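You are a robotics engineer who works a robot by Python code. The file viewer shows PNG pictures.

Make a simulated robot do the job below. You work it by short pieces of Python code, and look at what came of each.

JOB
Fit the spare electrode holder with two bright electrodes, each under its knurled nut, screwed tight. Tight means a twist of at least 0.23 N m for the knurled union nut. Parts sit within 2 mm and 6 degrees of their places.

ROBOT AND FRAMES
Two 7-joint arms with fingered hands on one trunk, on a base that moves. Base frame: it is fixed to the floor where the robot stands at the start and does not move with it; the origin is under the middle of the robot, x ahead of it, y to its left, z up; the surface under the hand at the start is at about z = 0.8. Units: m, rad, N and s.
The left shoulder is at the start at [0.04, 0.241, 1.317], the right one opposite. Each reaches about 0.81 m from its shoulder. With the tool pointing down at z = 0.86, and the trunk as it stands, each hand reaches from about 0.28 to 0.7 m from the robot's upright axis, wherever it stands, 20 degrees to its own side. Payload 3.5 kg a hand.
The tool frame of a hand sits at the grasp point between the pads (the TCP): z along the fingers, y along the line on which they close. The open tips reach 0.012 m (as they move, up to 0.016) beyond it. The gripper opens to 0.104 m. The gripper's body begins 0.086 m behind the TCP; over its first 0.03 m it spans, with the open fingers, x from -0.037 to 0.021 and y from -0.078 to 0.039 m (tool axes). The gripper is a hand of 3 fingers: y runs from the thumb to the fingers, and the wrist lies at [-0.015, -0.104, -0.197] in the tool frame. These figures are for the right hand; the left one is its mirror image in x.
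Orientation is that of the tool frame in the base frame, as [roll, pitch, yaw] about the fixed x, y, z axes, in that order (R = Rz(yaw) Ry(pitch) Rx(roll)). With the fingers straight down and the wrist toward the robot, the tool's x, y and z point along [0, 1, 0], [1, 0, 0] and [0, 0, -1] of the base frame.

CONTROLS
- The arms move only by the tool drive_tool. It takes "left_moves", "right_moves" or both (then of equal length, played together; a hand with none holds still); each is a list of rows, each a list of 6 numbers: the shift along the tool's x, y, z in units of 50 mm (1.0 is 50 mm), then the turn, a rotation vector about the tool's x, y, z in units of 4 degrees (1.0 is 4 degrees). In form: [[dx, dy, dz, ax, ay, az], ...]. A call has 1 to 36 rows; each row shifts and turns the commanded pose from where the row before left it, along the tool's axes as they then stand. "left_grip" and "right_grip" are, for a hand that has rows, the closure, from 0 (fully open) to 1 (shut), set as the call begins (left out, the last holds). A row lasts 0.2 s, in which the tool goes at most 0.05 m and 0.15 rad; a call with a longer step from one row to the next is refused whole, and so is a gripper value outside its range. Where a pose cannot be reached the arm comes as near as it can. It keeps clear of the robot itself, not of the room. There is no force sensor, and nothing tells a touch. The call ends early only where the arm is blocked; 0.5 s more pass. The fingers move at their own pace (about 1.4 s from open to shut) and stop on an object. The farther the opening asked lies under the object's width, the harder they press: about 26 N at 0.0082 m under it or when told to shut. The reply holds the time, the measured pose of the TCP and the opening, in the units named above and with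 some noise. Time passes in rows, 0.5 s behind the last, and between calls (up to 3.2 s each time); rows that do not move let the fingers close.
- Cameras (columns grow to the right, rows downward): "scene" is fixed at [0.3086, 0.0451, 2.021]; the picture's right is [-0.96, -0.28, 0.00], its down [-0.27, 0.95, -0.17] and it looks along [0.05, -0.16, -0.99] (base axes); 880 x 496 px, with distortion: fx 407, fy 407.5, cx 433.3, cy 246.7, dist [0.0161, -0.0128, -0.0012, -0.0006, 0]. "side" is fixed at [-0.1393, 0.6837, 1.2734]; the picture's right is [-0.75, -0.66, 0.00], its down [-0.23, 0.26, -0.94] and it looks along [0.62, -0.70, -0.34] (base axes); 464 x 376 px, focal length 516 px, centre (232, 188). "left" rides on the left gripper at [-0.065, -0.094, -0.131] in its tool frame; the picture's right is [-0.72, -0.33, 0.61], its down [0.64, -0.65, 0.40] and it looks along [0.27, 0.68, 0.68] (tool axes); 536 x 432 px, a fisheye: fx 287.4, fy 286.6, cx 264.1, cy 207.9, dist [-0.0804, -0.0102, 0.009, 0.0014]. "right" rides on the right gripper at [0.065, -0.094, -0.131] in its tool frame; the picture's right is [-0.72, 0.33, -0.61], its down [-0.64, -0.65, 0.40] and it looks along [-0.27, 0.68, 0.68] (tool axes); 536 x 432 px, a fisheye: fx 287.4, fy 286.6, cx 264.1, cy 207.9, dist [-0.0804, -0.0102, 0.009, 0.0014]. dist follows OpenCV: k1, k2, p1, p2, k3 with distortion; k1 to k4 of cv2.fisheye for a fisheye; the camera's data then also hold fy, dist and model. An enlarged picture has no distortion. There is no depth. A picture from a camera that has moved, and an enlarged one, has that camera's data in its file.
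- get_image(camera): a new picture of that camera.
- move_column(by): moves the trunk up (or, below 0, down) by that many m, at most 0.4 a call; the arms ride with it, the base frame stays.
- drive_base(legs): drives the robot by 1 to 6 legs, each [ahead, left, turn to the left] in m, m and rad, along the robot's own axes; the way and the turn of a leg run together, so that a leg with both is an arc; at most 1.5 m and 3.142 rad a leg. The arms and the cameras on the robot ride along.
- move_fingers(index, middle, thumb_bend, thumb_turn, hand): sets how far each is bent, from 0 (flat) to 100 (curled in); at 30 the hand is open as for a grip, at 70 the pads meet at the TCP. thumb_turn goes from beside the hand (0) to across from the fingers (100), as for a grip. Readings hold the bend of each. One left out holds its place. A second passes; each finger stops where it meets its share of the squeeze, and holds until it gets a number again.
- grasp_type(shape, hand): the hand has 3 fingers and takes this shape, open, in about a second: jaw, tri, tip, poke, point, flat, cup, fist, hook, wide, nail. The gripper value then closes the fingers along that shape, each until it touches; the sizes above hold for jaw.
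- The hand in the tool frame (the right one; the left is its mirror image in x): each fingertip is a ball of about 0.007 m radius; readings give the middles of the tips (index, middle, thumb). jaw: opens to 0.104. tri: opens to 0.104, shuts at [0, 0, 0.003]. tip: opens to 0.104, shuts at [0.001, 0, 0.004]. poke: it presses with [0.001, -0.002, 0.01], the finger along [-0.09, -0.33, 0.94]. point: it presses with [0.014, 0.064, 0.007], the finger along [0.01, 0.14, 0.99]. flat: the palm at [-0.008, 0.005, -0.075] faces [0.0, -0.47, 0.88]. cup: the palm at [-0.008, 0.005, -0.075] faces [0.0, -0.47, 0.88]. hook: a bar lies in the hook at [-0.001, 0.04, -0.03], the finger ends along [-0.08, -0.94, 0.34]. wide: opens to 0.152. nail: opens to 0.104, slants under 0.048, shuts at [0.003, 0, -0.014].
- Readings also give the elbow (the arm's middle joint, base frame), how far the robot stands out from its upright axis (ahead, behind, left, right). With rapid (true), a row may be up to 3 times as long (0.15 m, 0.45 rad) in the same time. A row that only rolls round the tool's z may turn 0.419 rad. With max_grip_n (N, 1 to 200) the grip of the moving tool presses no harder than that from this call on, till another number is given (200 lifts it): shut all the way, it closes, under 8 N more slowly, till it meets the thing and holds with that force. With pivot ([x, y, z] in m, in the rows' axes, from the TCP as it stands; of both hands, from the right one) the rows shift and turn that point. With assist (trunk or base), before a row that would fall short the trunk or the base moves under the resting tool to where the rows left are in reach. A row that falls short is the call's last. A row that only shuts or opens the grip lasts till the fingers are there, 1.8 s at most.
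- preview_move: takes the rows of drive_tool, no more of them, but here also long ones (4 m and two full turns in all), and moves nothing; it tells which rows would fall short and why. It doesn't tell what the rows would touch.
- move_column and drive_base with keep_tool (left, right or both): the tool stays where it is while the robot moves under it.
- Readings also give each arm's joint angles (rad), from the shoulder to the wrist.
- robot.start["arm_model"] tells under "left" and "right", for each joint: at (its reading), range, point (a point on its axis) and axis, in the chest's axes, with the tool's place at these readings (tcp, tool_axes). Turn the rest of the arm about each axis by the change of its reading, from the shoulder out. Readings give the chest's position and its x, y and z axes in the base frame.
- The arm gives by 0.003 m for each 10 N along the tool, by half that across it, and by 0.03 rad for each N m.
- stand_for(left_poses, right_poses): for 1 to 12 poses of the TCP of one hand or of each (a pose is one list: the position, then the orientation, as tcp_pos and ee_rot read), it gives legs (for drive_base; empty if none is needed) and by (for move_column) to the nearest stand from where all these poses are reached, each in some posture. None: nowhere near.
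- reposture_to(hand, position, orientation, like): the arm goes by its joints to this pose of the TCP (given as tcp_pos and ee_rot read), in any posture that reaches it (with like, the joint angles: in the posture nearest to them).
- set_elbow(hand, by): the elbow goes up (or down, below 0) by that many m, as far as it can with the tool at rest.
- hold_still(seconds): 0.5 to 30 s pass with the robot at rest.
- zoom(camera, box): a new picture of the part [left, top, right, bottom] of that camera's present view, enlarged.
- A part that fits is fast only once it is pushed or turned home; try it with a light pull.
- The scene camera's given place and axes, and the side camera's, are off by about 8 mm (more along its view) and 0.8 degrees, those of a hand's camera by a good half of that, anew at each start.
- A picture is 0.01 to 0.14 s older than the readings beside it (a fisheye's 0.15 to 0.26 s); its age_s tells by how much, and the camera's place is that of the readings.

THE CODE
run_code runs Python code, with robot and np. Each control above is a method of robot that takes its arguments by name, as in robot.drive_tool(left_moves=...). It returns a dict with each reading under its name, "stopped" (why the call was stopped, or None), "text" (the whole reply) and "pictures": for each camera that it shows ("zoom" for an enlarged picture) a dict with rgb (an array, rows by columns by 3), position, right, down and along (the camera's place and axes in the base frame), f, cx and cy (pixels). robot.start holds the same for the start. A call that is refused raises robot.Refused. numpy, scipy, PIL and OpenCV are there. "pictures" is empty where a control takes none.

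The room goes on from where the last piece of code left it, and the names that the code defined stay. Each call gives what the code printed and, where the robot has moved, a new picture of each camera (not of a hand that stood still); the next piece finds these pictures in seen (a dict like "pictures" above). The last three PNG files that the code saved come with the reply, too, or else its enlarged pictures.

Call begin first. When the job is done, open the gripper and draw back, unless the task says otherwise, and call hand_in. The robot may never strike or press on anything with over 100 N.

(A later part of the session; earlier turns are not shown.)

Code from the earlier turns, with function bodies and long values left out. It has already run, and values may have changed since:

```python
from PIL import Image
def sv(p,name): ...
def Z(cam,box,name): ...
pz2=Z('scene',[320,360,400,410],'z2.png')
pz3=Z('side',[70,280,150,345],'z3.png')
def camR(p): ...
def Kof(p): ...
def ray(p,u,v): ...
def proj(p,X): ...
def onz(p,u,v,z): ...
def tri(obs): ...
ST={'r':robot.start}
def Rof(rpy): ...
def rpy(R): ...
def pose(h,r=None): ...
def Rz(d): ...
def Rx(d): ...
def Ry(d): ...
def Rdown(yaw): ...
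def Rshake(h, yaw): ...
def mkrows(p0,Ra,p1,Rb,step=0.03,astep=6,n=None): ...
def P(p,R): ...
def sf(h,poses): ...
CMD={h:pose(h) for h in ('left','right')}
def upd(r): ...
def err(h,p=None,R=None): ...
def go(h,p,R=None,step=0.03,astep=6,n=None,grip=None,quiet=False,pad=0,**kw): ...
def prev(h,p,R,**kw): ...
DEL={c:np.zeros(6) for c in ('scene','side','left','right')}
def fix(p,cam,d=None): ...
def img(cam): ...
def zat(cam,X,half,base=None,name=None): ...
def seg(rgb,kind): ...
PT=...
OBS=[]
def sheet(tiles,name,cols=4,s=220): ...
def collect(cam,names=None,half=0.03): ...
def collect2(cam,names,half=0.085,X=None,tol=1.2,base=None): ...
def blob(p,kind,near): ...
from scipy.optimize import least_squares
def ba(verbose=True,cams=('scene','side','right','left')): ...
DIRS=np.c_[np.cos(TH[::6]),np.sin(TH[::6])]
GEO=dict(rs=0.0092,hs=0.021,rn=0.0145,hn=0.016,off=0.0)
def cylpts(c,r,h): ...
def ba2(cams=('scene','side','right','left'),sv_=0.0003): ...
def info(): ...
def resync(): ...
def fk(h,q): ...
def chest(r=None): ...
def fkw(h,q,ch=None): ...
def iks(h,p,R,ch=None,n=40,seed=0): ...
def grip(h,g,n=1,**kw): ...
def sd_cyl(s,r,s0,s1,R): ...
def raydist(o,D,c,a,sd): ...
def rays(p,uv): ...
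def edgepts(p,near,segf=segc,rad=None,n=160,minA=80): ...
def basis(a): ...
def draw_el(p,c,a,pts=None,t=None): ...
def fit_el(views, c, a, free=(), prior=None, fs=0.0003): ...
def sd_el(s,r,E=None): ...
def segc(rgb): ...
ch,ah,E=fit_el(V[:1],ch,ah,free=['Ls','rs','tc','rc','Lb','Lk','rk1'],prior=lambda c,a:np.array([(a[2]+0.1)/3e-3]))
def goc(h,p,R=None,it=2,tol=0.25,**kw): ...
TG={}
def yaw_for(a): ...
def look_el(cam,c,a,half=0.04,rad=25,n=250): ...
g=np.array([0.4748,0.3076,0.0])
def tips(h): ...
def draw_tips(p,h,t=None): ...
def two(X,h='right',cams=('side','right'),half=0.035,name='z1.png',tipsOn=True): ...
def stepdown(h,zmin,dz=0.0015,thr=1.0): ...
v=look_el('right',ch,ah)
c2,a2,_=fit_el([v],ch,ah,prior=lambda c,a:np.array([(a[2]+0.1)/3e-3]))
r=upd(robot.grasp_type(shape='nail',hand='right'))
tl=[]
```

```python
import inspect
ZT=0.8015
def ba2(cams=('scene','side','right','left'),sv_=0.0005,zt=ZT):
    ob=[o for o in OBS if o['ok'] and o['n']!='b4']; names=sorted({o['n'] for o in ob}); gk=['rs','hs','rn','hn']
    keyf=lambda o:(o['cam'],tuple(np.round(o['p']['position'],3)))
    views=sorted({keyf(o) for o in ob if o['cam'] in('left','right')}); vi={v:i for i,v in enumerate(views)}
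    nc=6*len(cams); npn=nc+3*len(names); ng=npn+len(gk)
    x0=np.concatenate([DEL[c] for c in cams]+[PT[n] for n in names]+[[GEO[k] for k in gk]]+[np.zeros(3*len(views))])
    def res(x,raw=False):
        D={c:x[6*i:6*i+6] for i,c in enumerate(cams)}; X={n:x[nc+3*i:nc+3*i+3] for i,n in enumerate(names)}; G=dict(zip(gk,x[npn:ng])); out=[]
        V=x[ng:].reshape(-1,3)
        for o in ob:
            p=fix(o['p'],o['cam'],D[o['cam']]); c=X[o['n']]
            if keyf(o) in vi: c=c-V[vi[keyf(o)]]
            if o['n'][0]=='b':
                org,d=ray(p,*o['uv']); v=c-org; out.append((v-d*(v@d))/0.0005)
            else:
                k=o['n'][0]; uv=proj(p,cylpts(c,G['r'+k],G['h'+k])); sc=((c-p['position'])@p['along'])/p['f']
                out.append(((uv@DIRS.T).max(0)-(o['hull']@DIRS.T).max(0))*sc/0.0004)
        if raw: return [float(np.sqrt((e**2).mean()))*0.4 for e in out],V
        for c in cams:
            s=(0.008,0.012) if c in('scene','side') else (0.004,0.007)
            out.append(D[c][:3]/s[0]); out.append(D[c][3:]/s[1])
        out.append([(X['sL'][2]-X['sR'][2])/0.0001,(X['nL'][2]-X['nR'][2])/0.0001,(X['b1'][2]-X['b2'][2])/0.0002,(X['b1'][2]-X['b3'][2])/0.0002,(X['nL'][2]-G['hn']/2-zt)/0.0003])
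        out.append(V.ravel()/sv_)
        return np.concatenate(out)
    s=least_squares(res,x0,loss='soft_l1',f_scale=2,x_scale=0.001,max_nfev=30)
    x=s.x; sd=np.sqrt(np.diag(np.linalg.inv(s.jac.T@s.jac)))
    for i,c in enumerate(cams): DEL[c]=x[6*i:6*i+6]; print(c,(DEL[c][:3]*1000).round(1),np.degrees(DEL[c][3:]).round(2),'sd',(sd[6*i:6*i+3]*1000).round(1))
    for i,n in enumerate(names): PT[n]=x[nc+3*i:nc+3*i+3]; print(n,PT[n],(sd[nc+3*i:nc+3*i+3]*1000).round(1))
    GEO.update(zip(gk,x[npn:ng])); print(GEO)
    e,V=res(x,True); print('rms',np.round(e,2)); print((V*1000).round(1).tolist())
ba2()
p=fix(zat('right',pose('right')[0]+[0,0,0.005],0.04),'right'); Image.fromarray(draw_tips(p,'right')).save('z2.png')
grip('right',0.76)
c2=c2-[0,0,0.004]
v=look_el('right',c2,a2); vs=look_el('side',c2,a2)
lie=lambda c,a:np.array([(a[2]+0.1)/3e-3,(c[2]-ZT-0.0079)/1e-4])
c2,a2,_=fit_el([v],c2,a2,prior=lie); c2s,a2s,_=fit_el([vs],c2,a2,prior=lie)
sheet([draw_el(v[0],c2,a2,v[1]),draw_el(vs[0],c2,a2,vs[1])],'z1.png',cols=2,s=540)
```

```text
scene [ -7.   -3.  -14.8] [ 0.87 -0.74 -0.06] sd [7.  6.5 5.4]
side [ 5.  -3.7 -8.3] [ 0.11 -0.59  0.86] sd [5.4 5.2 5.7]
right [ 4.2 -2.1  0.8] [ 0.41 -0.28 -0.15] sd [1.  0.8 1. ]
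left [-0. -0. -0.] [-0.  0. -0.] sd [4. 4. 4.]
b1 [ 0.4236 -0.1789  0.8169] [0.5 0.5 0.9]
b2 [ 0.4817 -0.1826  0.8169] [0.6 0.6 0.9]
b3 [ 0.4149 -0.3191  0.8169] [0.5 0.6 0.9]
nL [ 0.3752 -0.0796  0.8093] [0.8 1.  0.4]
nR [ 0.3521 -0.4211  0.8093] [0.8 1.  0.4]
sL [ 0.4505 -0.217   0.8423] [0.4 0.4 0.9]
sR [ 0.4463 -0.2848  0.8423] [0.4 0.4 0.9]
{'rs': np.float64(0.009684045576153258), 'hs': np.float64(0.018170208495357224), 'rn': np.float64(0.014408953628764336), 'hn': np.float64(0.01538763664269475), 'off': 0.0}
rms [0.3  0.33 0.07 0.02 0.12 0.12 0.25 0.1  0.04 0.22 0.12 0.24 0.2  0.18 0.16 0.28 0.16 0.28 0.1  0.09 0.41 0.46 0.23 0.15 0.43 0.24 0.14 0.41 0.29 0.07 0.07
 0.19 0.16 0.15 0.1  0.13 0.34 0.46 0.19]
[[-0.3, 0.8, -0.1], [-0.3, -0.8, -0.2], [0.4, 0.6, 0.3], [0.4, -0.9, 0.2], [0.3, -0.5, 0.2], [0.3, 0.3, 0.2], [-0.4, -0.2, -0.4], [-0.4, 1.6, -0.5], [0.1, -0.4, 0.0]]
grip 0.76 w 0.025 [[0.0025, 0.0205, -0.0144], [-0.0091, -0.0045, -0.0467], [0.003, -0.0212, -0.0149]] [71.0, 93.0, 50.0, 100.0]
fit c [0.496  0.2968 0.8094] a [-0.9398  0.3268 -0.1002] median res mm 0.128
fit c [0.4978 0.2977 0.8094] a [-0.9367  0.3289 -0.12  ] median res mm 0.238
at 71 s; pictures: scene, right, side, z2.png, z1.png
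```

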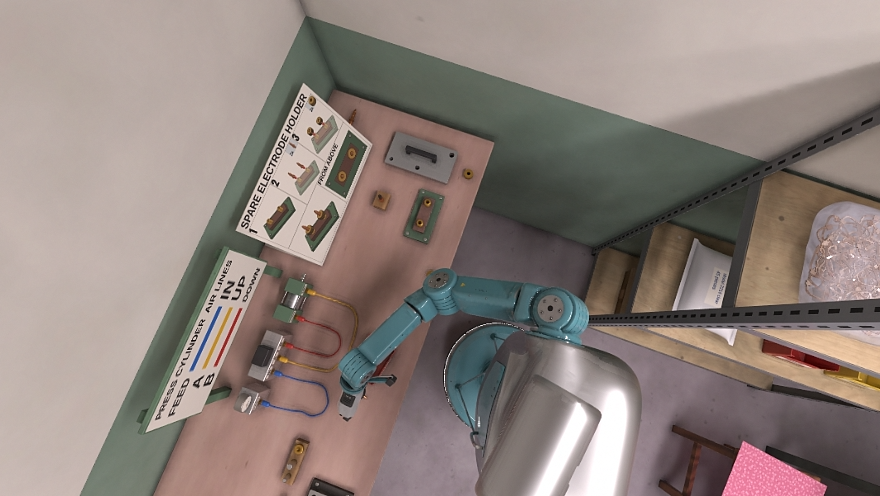

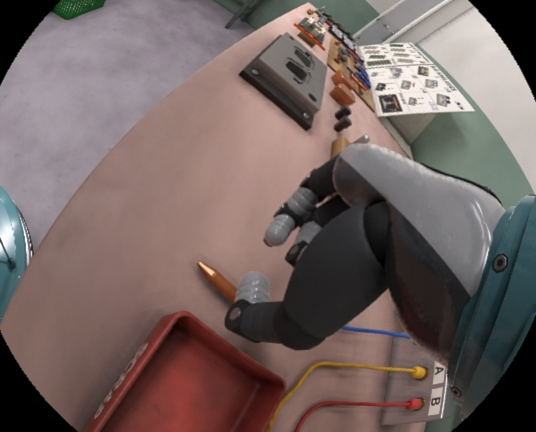

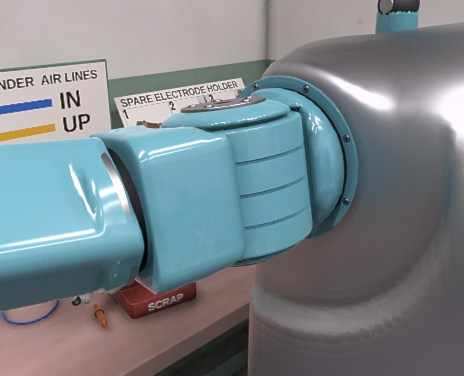

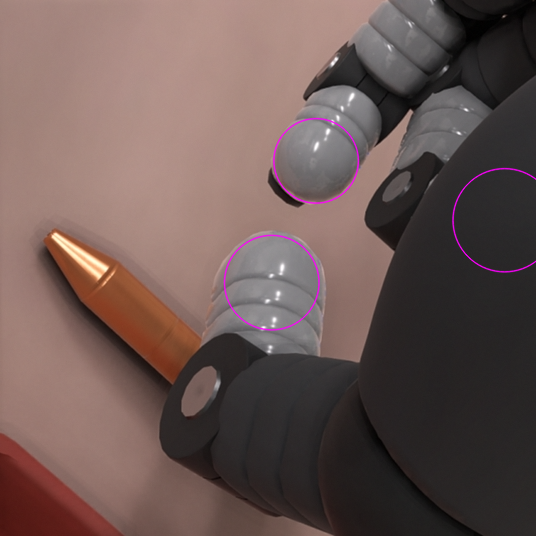

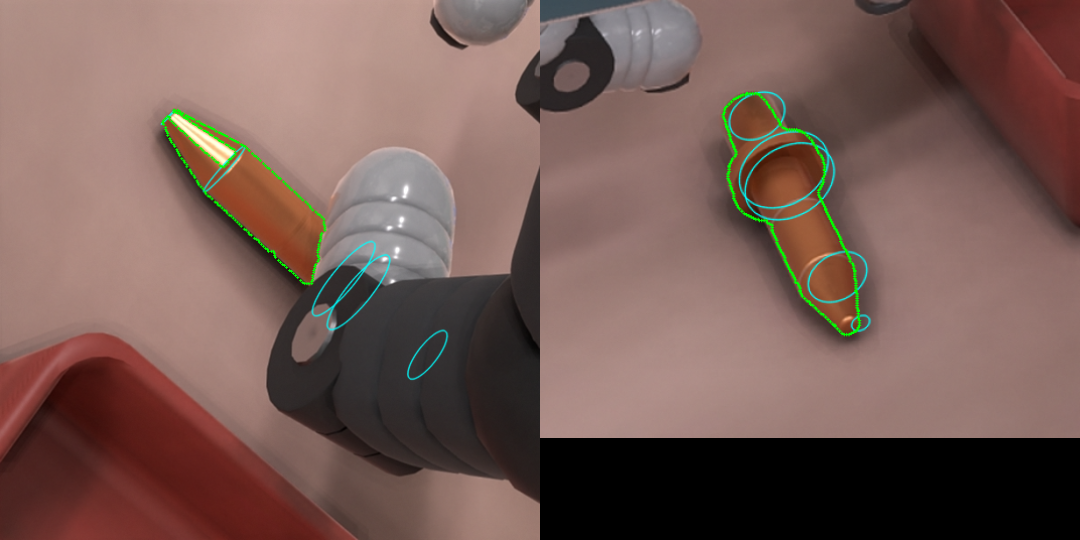

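```python
def totool(h,X):
    p,R=pose(h); return (np.array(X)-p)@R
def ontool(p,u,v,h,axis,val):
    o,d=ray(p,u,v); pp,R=pose(h); o=(o-pp)@R; d=d@R; return o+d*(val-o[axis])/d[axis]
for x in (0.009,0.012,0.015): print(x,'pin',ontool(v[0],312,338,'right',0,x),'outer',ontool(v[0],275,400,'right',0,x))
pb=fix(img('right'),'right')
pt=fix(Z('right',[130,280,320,430],'z1.png'),'right')
ps_=fix(Z('side',[100,270,170,325],'z2.png'),'side')
f2=fix(pz2,'scene'); f3=fix(pz3,'side')
print('tray near corner',tri([(f2,563,247),(f3,358,140)]),'far',tri([(f2,322,75),(f3,246,8)]))
```

```text
0.009 pin [ 0.009  -0.0423 -0.0215] outer [ 0.009  -0.0492 -0.0193]
0.012 pin [ 0.012  -0.045  -0.0277] outer [ 0.012  -0.0515 -0.0256]
0.015 pin [ 0.015  -0.0476 -0.0338] outer [ 0.015  -0.0538 -0.0318]
tray near corner (array([0.4461, 0.2684, 0.831 ]), [6.38959666695744e-05, 6.389596666975655e-05]) far (array([0.5282, 0.2441, 0.8305]), [0.0014287045625775202, 0.001428704562577393])
at 71 s; pictures: z1.png, z2.png
```

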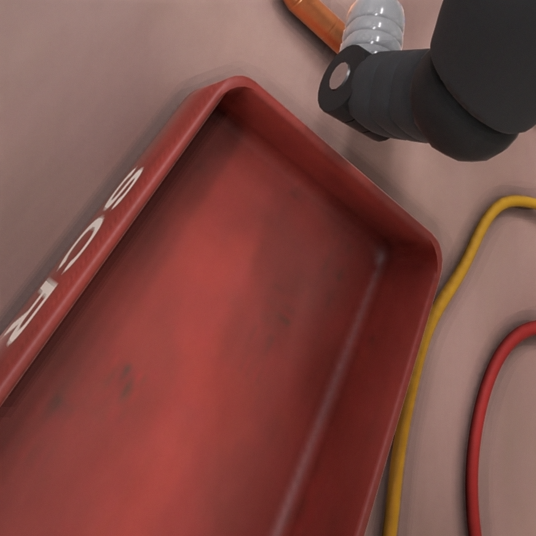

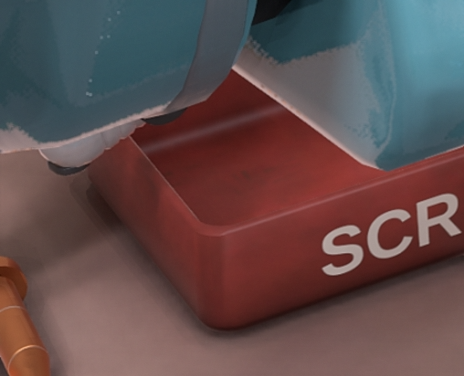

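```python
r=upd(robot.grasp_type(shape='jaw',hand='right'))
grip('right',0.75,max_grip_n=5)
g=c2+a2*0.020; y1=yaw_for(a2); print(g,y1)
goc('right',[g[0],g[1],0.835],Rdown(y1))
goc('right',[g[0],g[1],0.816],step=0.008)
stepdown('right',0.8115,dz=0.001)
ps=two([g[0],g[1],0.812])
```

```text
grip 0.75 w 0.0246 [[0.0065, 0.0201, 0.0041], [-0.0114, 0.0208, 0.0048], [-0.0002, -0.0211, 0.0032]] [61.0, 59.0, 61.0, 100.0]
[0.4772 0.3034 0.8074] 70.82223133328674
right at [0.4762 0.3026 0.8375] err [-1.  -0.8  2.5] [-0.1 -0.  -0.1] w 0.0251 elbow [0.3167, -0.0391, 0.9806]
right at [0.4776 0.304  0.8165] err [0.4 0.6 0.5] [-0.1 -0.  -0.1] w 0.0251 elbow [0.312, -0.036, 0.9734]
[0.4773 0.3027 0.8163] [-1.7 -0.4 -0.2] [-0.2 -0.  -0.1] tips d [[0.0, 0.0, 0.0], [0.0, 0.0, 0.0], [0.0, 0.0, 0.0]]
[0.4776 0.3031 0.8158] [-1.4 -0.   0.3] [-0.1 -0.  -0.1] tips d [[0.0, 0.0, 0.0], [0.0, 0.0, 0.0], [0.0, 0.0, 0.0]]
touch
at 80 s; pictures: scene, right, side, z1.png
```

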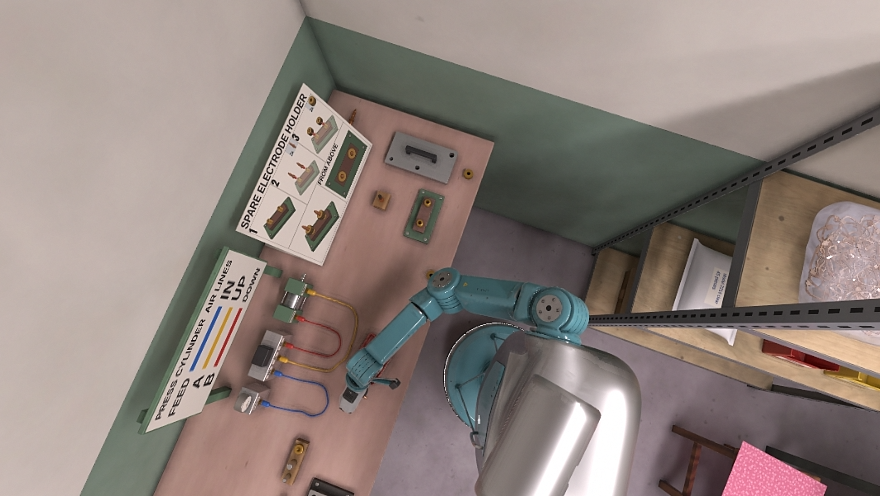

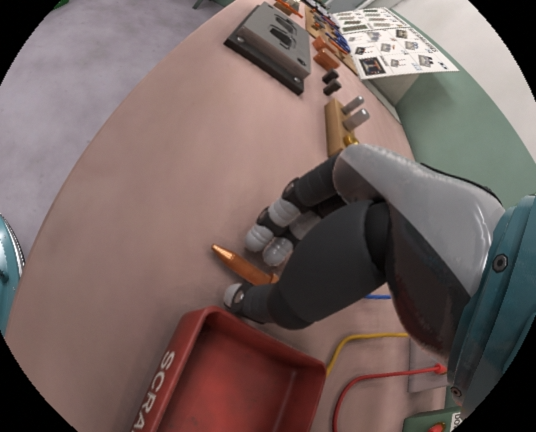

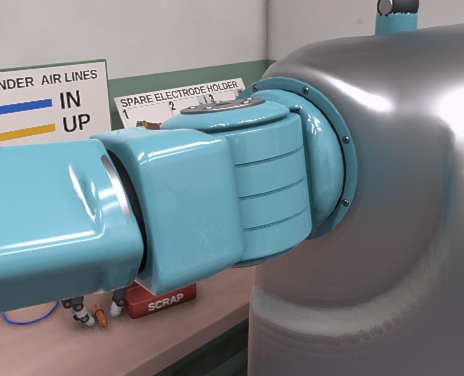

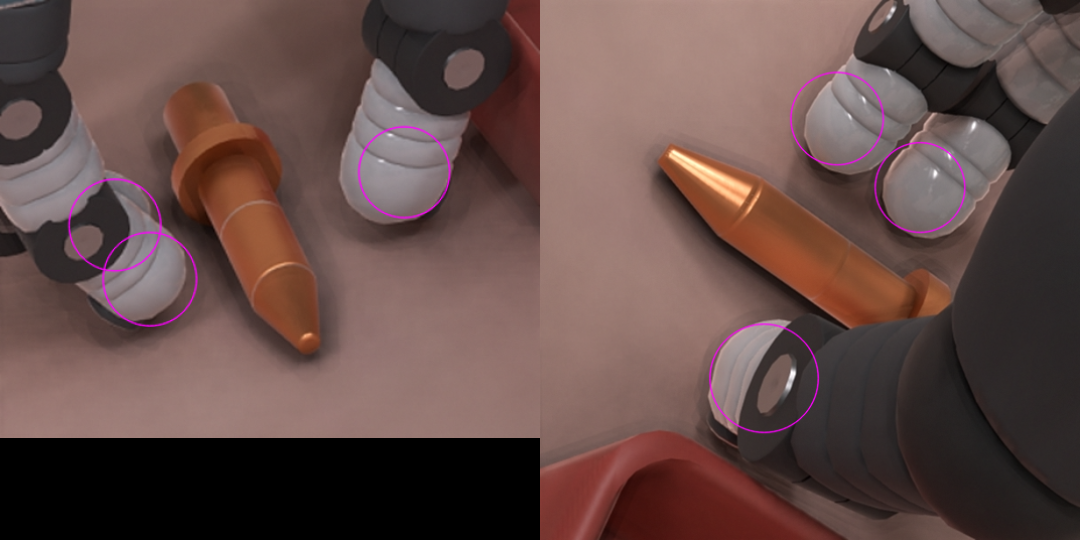

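```python
stepdown('right',0.8122,dz=0.001,thr=3)
if pose('right')[0][2]>0.8122: go('right',CMD['right'][0]-[0,0,0.001],pad=1); print(ST['r']['right_fingertips'])
grip('right',1.0,max_grip_n=5)
ps0=two([g[0],g[1],0.812],tipsOn=False,name='z1.png')
go('right',CMD['right'][0]+[0,0,0.010],step=0.004,pad=2); print(ST['r']['right_fingertips'])
upd(robot.hold_still(seconds=3)); print(ST['r']['right_width'],ST['r']['right_fingertips'])
ps=two([g[0],g[1],0.818],tipsOn=False,name='z2.png')
```

```text
[0.4781 0.3035 0.8131] [-0.9  0.4 -1.4] [-0.2 -0.  -0.1] tips d [[0.0, 0.0, 0.0], [0.0, 0.0, 0.0], [0.0, 0.0, 0.0]]
[0.4773 0.3028 0.8129] [-1.7 -0.3 -0.6] [-0.2 -0.  -0.1] tips d [[0.0, 0.0, 0.0], [0.0, 0.0, 0.0], [0.0, 0.0, 0.0]]
[0.4773 0.303  0.8125] [-1.7 -0.1 -0. ] [-0.1 -0.  -0.1] tips d [[0.0, 0.0, 0.0], [0.0, 0.0, 0.0], [0.0, 0.0, 0.0]]
[0.4772 0.3028 0.8124] [-1.8 -0.3  0.9] [-0.2 -0.  -0.1] tips d [[0.0, 0.0, 0.0], [1.2, -1.1, -2.0], [0.0, 0.0, 0.0]]
touch
right at [0.4775 0.3039 0.812 ] err mm [-1.5  0.8  1.5] deg [-0.1 -0.  -0.1] w 0.0293 t 83.1
[[0.0059, 0.0193, 0.0029], [-0.0102, 0.0197, 0.0028], [-0.0003, -0.0202, 0.0014]]
grip 1.0 w 0.0232 [[0.0055, 0.0151, 0.0028], [-0.0098, 0.0184, 0.0025], [0.0003, -0.0137, 0.0004]] [65.0, 62.0, 62.0, 100.0]
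right at [0.4781 0.3026 0.8203] err mm [-0.9 -0.5 -0.2] deg [-0.1  0.  -0.1] w 0.0001 t 86.3
[[0.0056, 0.0009, 0.0039], [-0.0107, 0.006, 0.0034], [0.0005, -0.0086, 0.0028]]
0.0001 [[0.0065, 0.002, 0.0041], [-0.0113, 0.004, 0.0038], [-0.0012, -0.0059, 0.0027]]
at 89 s; pictures: scene, right, side, z1.png, z2.png
```

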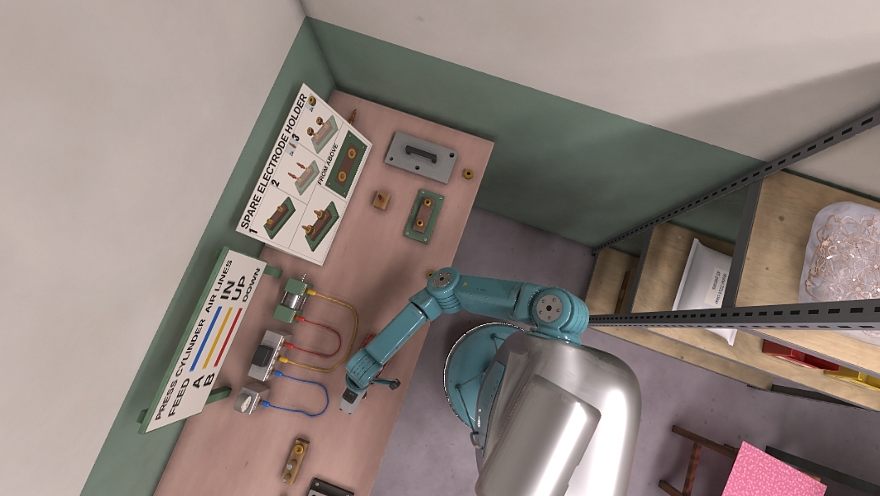

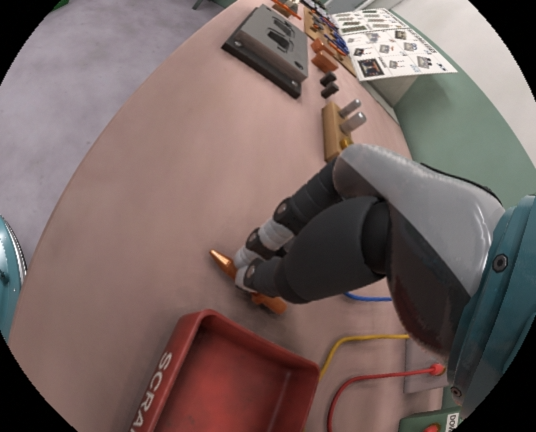

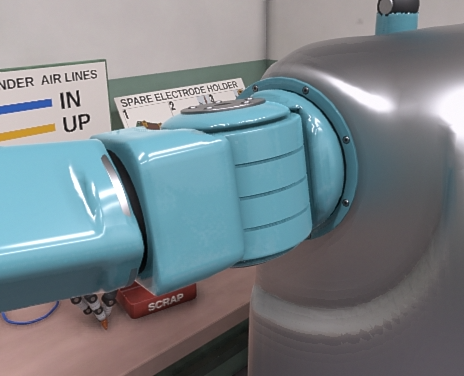

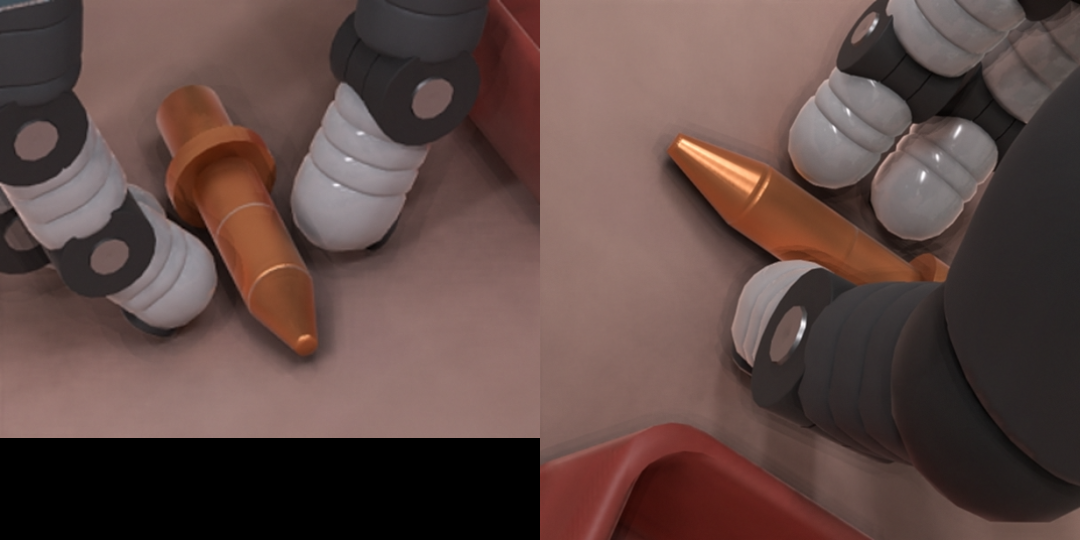

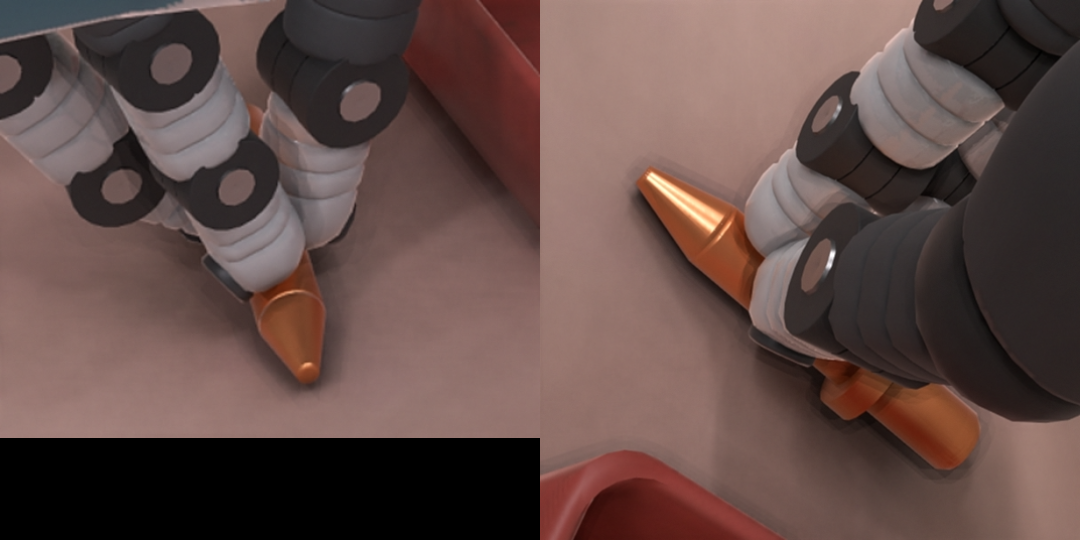

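```python
grip('right',0.76,max_grip_n=8)
go('right',CMD['right'][0]+[0,0,0.012],pad=2)
v=look_el('right',c2,a2); c2,a2,_=fit_el([v],c2,a2,prior=lie)
g=c2+a2*0.0195; y1=yaw_for(a2); print(g,y1)
def settle(h,p,R=None,tol=(0.8,0.8,0.4),n=8,gain=0.7):
    p=np.array(p,float); R=TG[h][1] if R is None else R
    for i in range(n):
        e,ea=err(h,p,R)
        if (np.abs(e)<np.array(tol)).all(): break
        go(h,CMD[h][0]-gain*e/1000,quiet=True,pad=1)
    TG[h]=(p,R); e,ea=err(h,p,R); print(h,'at',pose(h)[0],'err',e.round(1),ea.round(1),'tries',i)
goc('right',[g[0],g[1],0.825],Rdown(y1),it=1)
goc('right',[g[0],g[1],0.815],it=0); settle('right',[g[0],g[1],0.8134])
print(ST['r']['right_fingertips'])
grip('right',1.0,max_grip_n=7); upd(robot.hold_still(seconds=1)); print(ST['r']['right_width'],ST['r']['right_fingertips'])
ps0=two([g[0],g[1],0.812],tipsOn=False,name='z1.png')
```

```text
grip 0.76 w 0.0234 [[0.0061, 0.0189, 0.0038], [-0.0109, 0.0189, 0.0043], [0.0003, -0.0195, 0.003]] [61.0, 61.0, 62.0, 100.0]
right at [0.4768 0.302  0.8312] err mm [-2.2 -1.1 -1.3] deg [-0.   0.  -0.1] w 0.0234 t 91.1
fit c [0.4958 0.2927 0.8094] a [-0.8981  0.4282 -0.1002] median res mm 0.172
[0.4783 0.3011 0.8074] 64.50828561972193
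right at [0.4786 0.2993 0.8248] err [ 0.3 -1.8 -0.2] [-0.   0.1 -0.4] w 0.0234 elbow [0.3101, -0.0382, 0.9709]
right at [0.4785 0.3025 0.8154] err [0.2 1.4 0.4] [-0.   0.1 -0.3] w 0.0234 elbow [0.3062, -0.0381, 0.9669]
right at [0.4776 0.3011 0.8133] err [-0.7  0.  -0.1] [-0.   0.1 -0.3] tries 4
[[0.0061, 0.0189, 0.0038], [-0.0109, 0.0189, 0.0043], [0.0003, -0.0195, 0.003]]
grip 1.0 w 0.0062 [[0.0067, 0.0101, 0.0046], [-0.0109, 0.0101, 0.0034], [-0.0009, -0.0098, 0.0028]] [69.0, 68.0, 68.0, 100.0]
0.0051 [[0.0062, 0.0089, 0.0041], [-0.0109, 0.0101, 0.0034], [-0.0009, -0.0098, 0.0028]]
at 97 s; pictures: scene, right, side, z1.png
```

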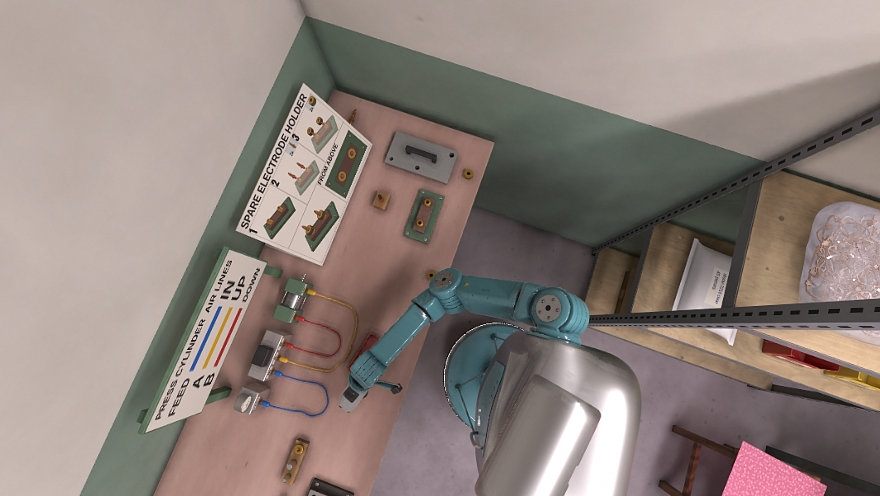

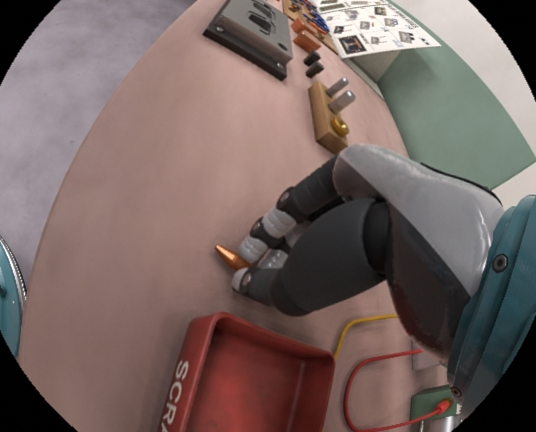

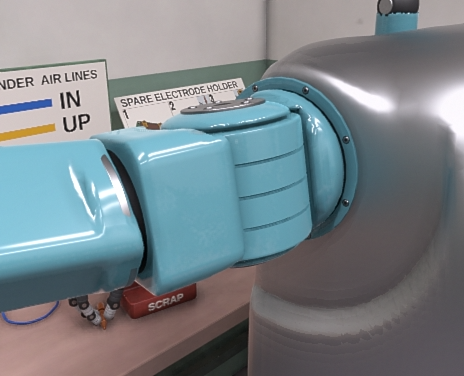

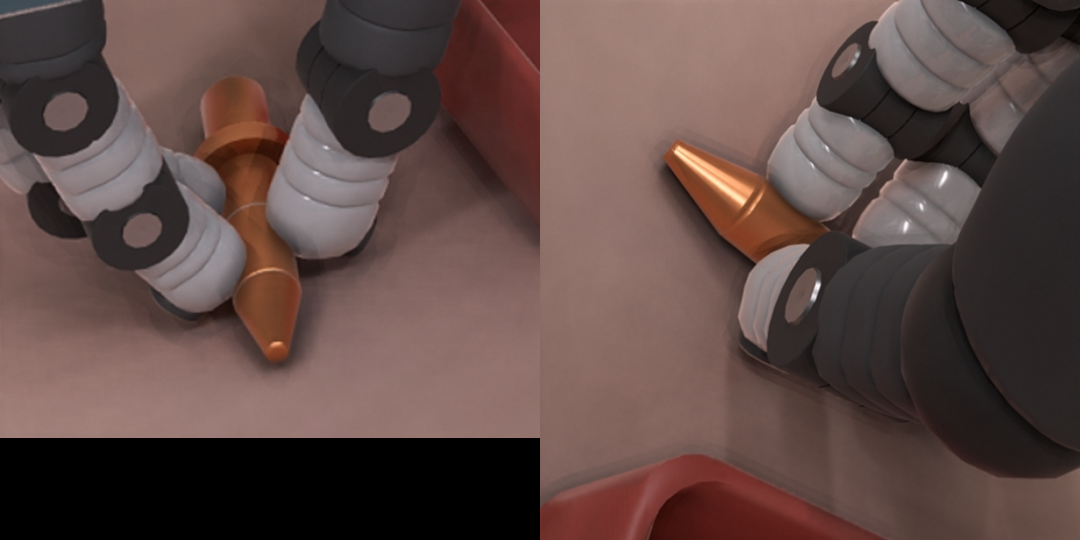

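```python
grip('right',0.88,max_grip_n=5)
go('right',CMD['right'][0]+[0.006,0.032,0.0003],step=0.003,pad=2); print(ST['r']['right_fingertips'])
grip('right',0.76)
go('right',CMD['right'][0]+[0,0,0.02],step=0.008,pad=2)
c2=c2+[0.006,0.032,0]
v=look_el('right',c2,a2); c2,a2,_=fit_el([v],c2,a2,prior=lie); vs=look_el('side',c2,a2)
sheet([draw_el(v[0],c2,a2,v[1]),draw_el(vs[0],c2,a2,vs[1])],'z1.png',cols=2,s=540)
```

```text
grip 0.88 w 0.0115 [[0.0062, 0.0128, 0.0033], [-0.0101, 0.0133, 0.0037], [-0.0006, -0.014, 0.0024]] [65.0, 65.0, 66.0, 100.0]
right at [0.4838 0.3343 0.8129] err mm [-2.1  0.6 -1. ] deg [-0.   0.1 -0.4] w 0.0118 t 101.3
[[0.0062, 0.0128, 0.0033], [-0.0101, 0.0133, 0.0037], [-0.0006, -0.014, 0.0024]]
grip 0.76 w 0.0228 [[0.0062, 0.0198, 0.0045], [-0.0109, 0.0187, 0.0037], [0.0, -0.0199, 0.0031]] [60.0, 61.0, 61.0, 100.0]
right at [0.4835 0.3347 0.833 ] err mm [-2.4  1.  -0.9] deg [-0.   0.1 -0.4] w 0.0231 t 103.2
fit c [0.4918 0.3237 0.8094] a [-0.8395  0.2521  0.4813] median res mm 1.551
at 103 s; pictures: scene, right, side, z1.png
```

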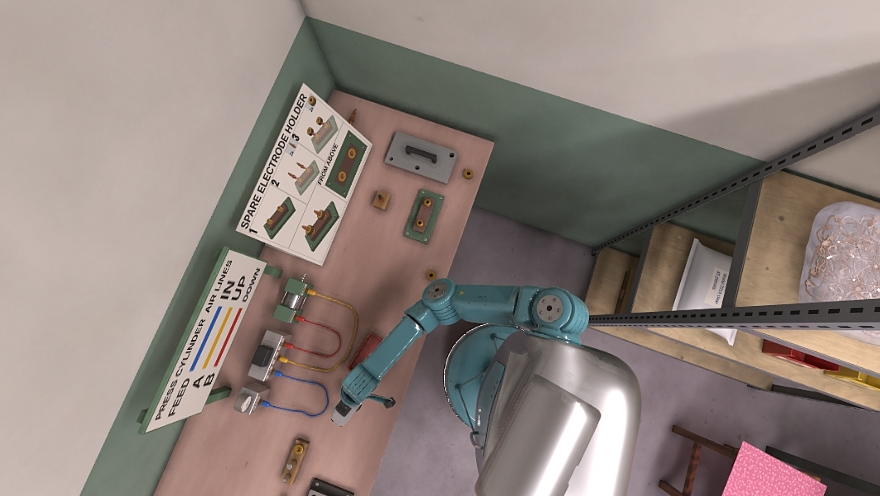

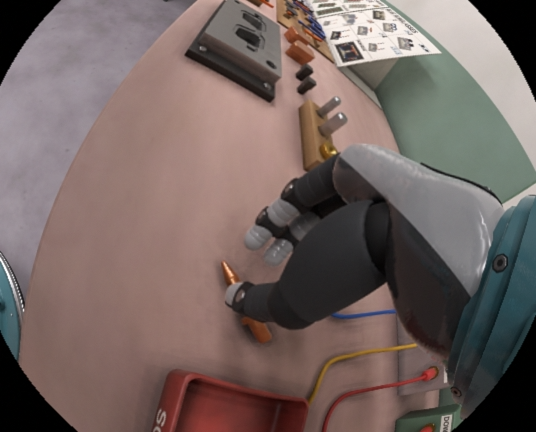

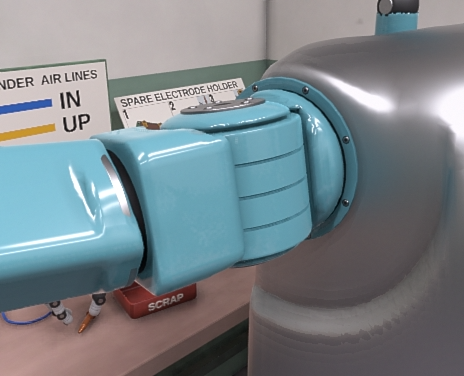

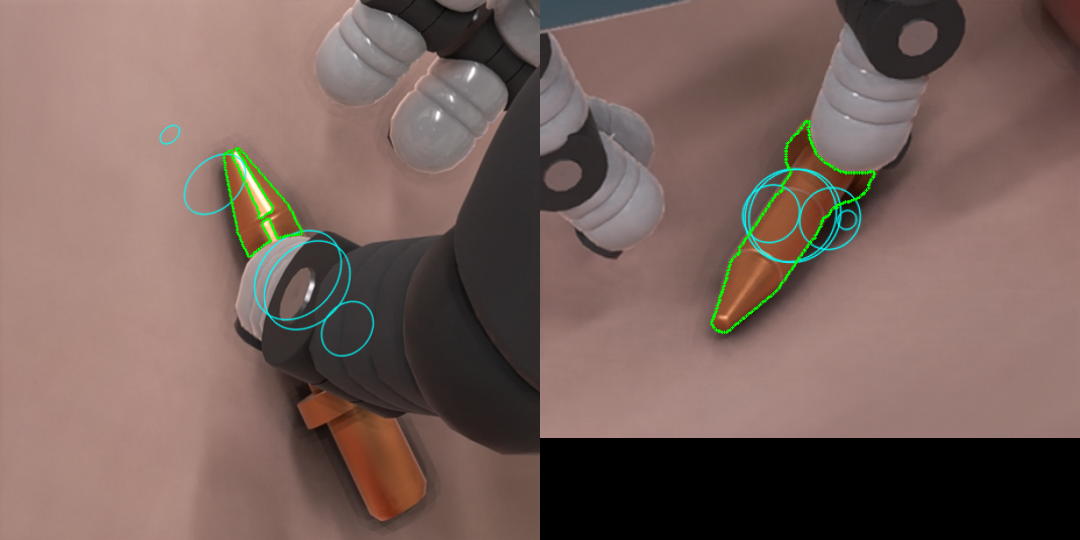

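```python
def fit_lie(views,c,a,zc=None,sl=-0.105,fs=0.0003):
    RY=[rays(p,uv) for p,uv in views]; zc=ZT+0.0079 if zc is None else zc; th0=np.arctan2(a[1],a[0])
    def un(x):
        th=th0+x[2]/0.03; k=np.sqrt(1-sl*sl); return np.array([c[0]+x[0],c[1]+x[1],zc]),np.array([k*np.cos(th),k*np.sin(th),sl])
    def res(x):
        cc,aa=un(x); return np.concatenate([raydist(o,D,cc,aa,sd_el)/fs for o,D in RY])
    x=np.zeros(3)
    for loss,sc in (('soft_l1',3),('cauchy',1)): s=least_squares(res,x,loss=loss,f_scale=sc,x_scale=0.001,max_nfev=60); x=s.x
    cc,aa=un(x); print('lie c',cc,'a',aa,'yaw',round(yaw_for(aa),1),'median',np.round(np.median(np.abs(s.fun))*fs*1000,3)); return cc,aa
tp=onz(v[0],233,150,ZT+0.004); en=onz(v[0],402,500,ZT+0.010); a2=(tp-en)/np.linalg.norm(tp-en); c2=en+a2*0.0166; print(tp,en)
g=c2+a2*0.015
goc('right',[g[0]+0.01,g[1]-0.012,0.865],Rdown(yaw_for(a2)),it=0)
r=upd(robot.grasp_type(shape='nail',hand='right')); grip('right',0.78,max_grip_n=5)
v=look_el('right',c2,a2); c2,a2=fit_lie([v],c2,a2); vs=look_el('side',c2,a2); fit_lie([vs],c2,a2)
sheet([draw_el(v[0],c2,a2,v[1]),draw_el(vs[0],c2,a2,vs[1])],'z1.png',cols=2,s=540)
g=c2+a2*0.015; print('hub',g-0.051*Rdown(yaw_for(a2))[:,1])
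```

```text
[0.4791 0.345  0.8055] [0.51   0.2916 0.8115]
right at [0.5059 0.3061 0.8645] err [ 1.6 -0.7 -0.5] [ 0.2  0.1 -0.2] w 0.0231 elbow [0.3185, -0.0069, 0.9828]
grip 0.78 w 0.0224 [[0.0019, 0.0166, -0.0144], [-0.0096, -0.0041, -0.0484], [0.0019, -0.02, -0.0152]] [72.0, 93.0, 50.0, 100.0]
lie c [0.501  0.3067 0.8094] a [-0.4935  0.8634 -0.105 ] yaw 29.7 median 0.166
lie c [0.5023 0.3072 0.8094] a [-0.4997  0.8598 -0.105 ] yaw 30.2 median 0.262
hub [0.4493 0.2943 0.8078]
at 108 s; pictures: scene, right, side, z1.png
```

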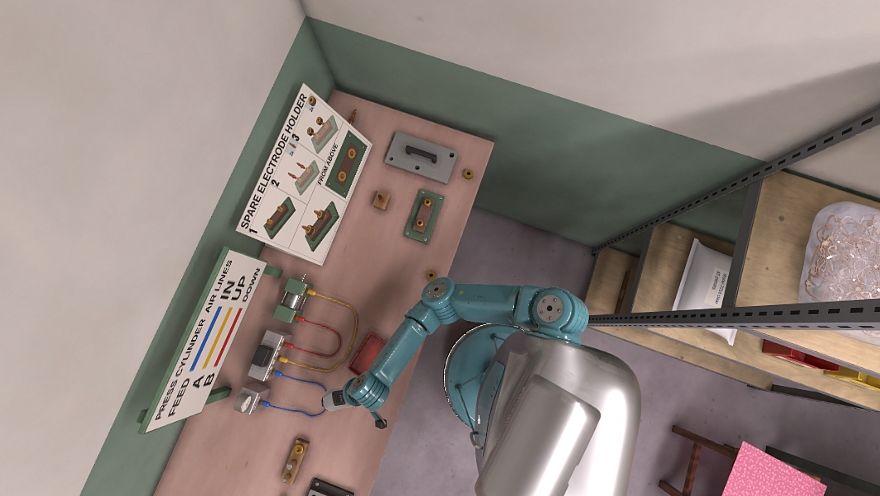

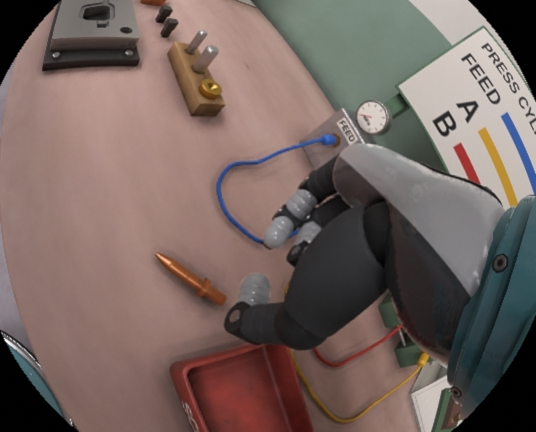

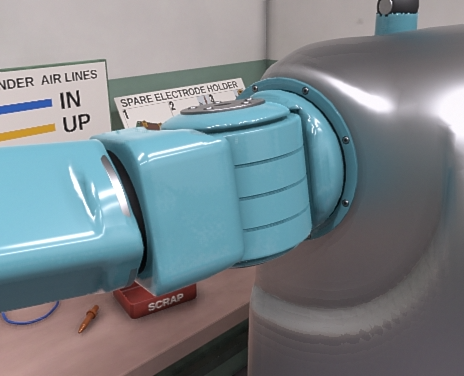

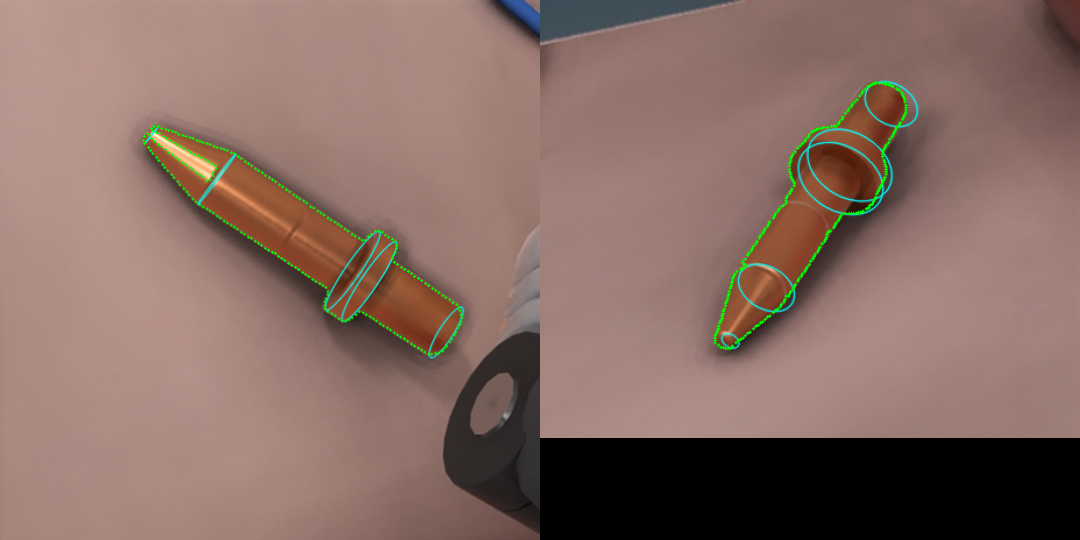

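```python
def pinch(h='right'):
    t=np.array(ST['r'][h+'_fingertips']); return (t[0]+t[2])/2
R1=Rdown(yaw_for(a2)); g=c2+a2*0.015; tp=g-R1@pinch(); print(tp)
goc('right',[tp[0],tp[1],0.825],R1,it=1)
goc('right',[tp[0],tp[1],0.801],step=0.008,it=0); settle('right',[tp[0],tp[1],0.800],tol=(0.8,0.8,1))
stepdown('right',0.792,dz=0.0012,thr=3)
ps=two([g[0],g[1],0.812],tipsOn=False)
```

```text
[0.496  0.3188 0.793 ]
right at [0.4952 0.3194 0.826 ] err [-0.8  0.6  1. ] [ 0.   0.1 -0.2] w 0.0223 elbow [0.3103, -0.0018, 0.9783]
right at [0.4961 0.3176 0.8   ] err [ 0.1 -1.2 -1. ] [ 0.   0.1 -0.2] w 0.0223 elbow [0.3052, -0.0029, 0.9688]
right at [0.4961 0.3195 0.8004] err [0.1 0.7 0.4] [ 0.   0.1 -0.2] tries 2
[0.4957 0.3205 0.7993] [-2.4  2.1 -0.3] [ 0.   0.1 -0.2] tips d [[0.0, 0.0, 0.0], [0.0, 0.0, 0.0], [0.0, 0.0, 0.0]]
[0.4969 0.3195 0.7964] [-1.2  1.1 -2. ] [ 0.   0.1 -0.2] tips d [[0.0, 0.0, 0.0], [0.0, 0.0, 0.0], [0.0, 0.0, 0.0]]
[0.4974 0.3197 0.7956] [-0.7  1.3 -1.6] [ 0.   0.1 -0.2] tips d [[0.0, 0.0, 0.0], [0.0, 0.0, 0.0], [0.0, 0.0, 0.0]]
[0.4972 0.3179 0.7961] [-0.9 -0.5  0.1] [ 0.   0.1 -0.2] tips d [[0.0, 0.0, 0.0], [0.0, 0.0, 0.0], [0.0, 0.0, 0.0]]
[0.4958 0.3198 0.7934] [-2.3  1.4 -1.4] [ 0.1 -0.  -0.2] tips d [[0.1, -0.2, -0.5], [0.0, 0.0, 0.0], [0.0, 0.0, 0.0]]
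[0.4958 0.3199 0.7932] [-2.3  1.5 -0.4] [ 0.1 -0.  -0.2] tips d [[0.1, -0.2, -0.5], [0.0, 0.0, 0.0], [0.0, 0.0, 0.0]]
[0.4959 0.3199 0.7929] [-2.2  1.5  0.5] [ 0.1 -0.  -0.2] tips d [[0.1, -0.2, -0.5], [0.0, 0.0, 0.0], [0.0, 0.0, 0.0]]
[0.4961 0.3205 0.793 ] [-2.   2.1  1.8] [ 0.2 -0.  -0.2] tips d [[0.1, -0.2, -0.5], [0.0, 0.0, 0.0], [0.0, 0.0, 0.0]]
[0.4966 0.3208 0.7929] [-1.5  2.4  2.9] [ 0.2 -0.  -0.2] tips d [[0.1, -0.2, 0.2], [0.0, 0.0, 0.0], [0.0, 0.0, 0.0]]
touch
at 117 s; pictures: scene, right, side, z1.png
```

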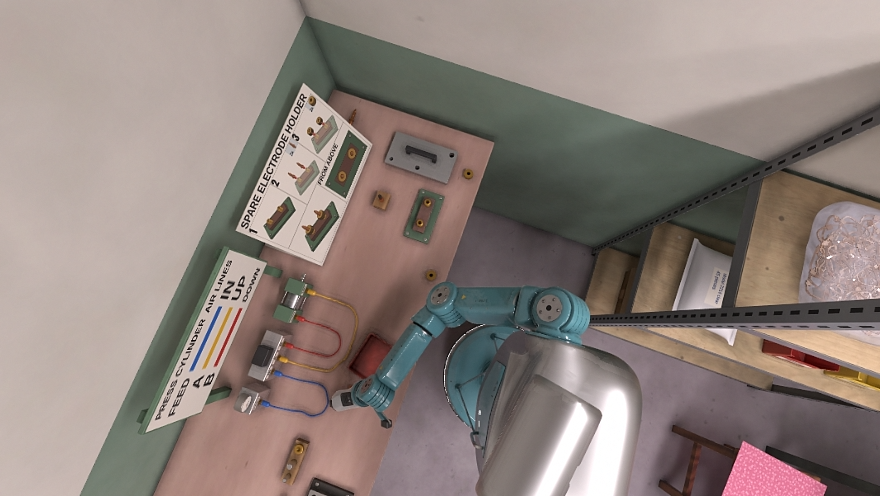

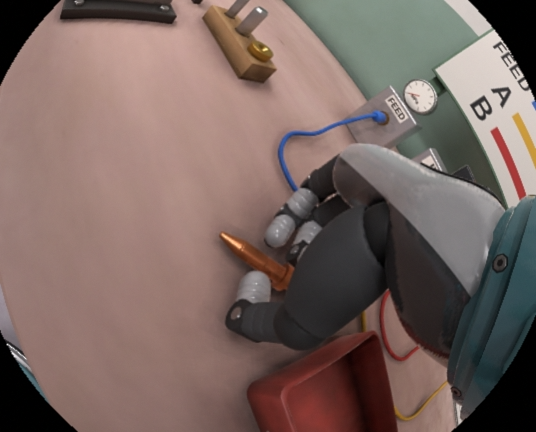

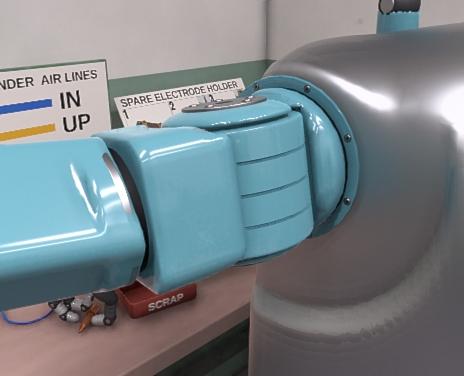

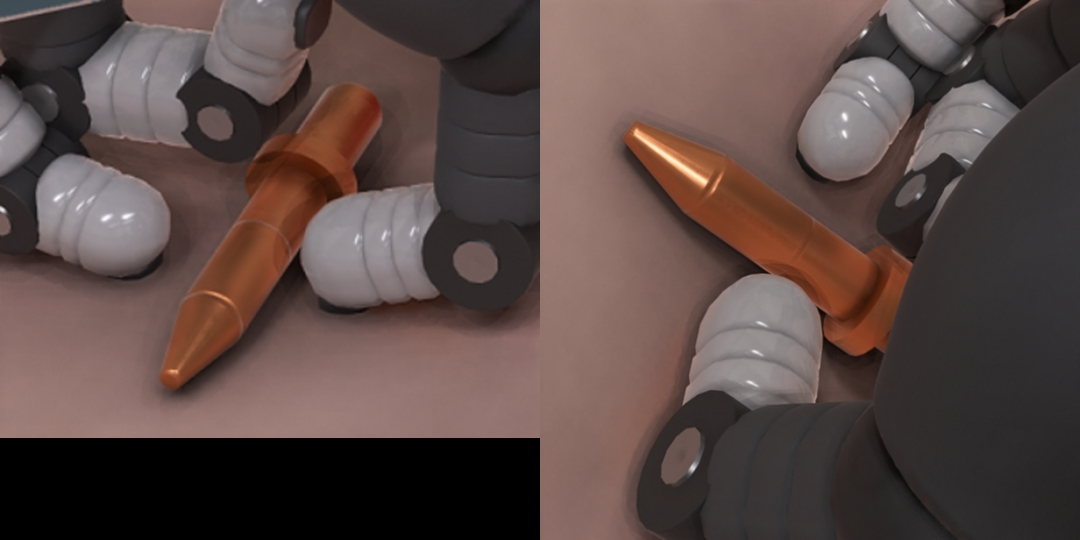

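```python
go('right',CMD['right'][0]+[0,0,0.0025],pad=1)
grip('right',1.0,max_grip_n=5); print(pose('right')[0]); upd(robot.hold_still(seconds=1)); print(ST['r']['right_width'],ST['r']['right_fingertips'])
ps=two([g[0],g[1],0.812],tipsOn=False)
```

```text
right at [0.4985 0.3203 0.7929] err mm [0.4 1.9 0.4] deg [ 0.3 -0.  -0.1] w 0.0229 t 117.2
grip 1.0 w 0.0103 [[0.0027, 0.0111, -0.0143], [-0.0091, -0.0043, -0.0465], [0.0025, -0.0132, -0.0155]] [74.0, 93.0, 50.0, 100.0]
[0.499  0.3199 0.7926]
0.0068 [[0.0036, 0.0084, -0.0145], [-0.0092, -0.0039, -0.0529], [0.0018, -0.0121, -0.0147]]
at 119 s; pictures: scene, right, side, z1.png
```

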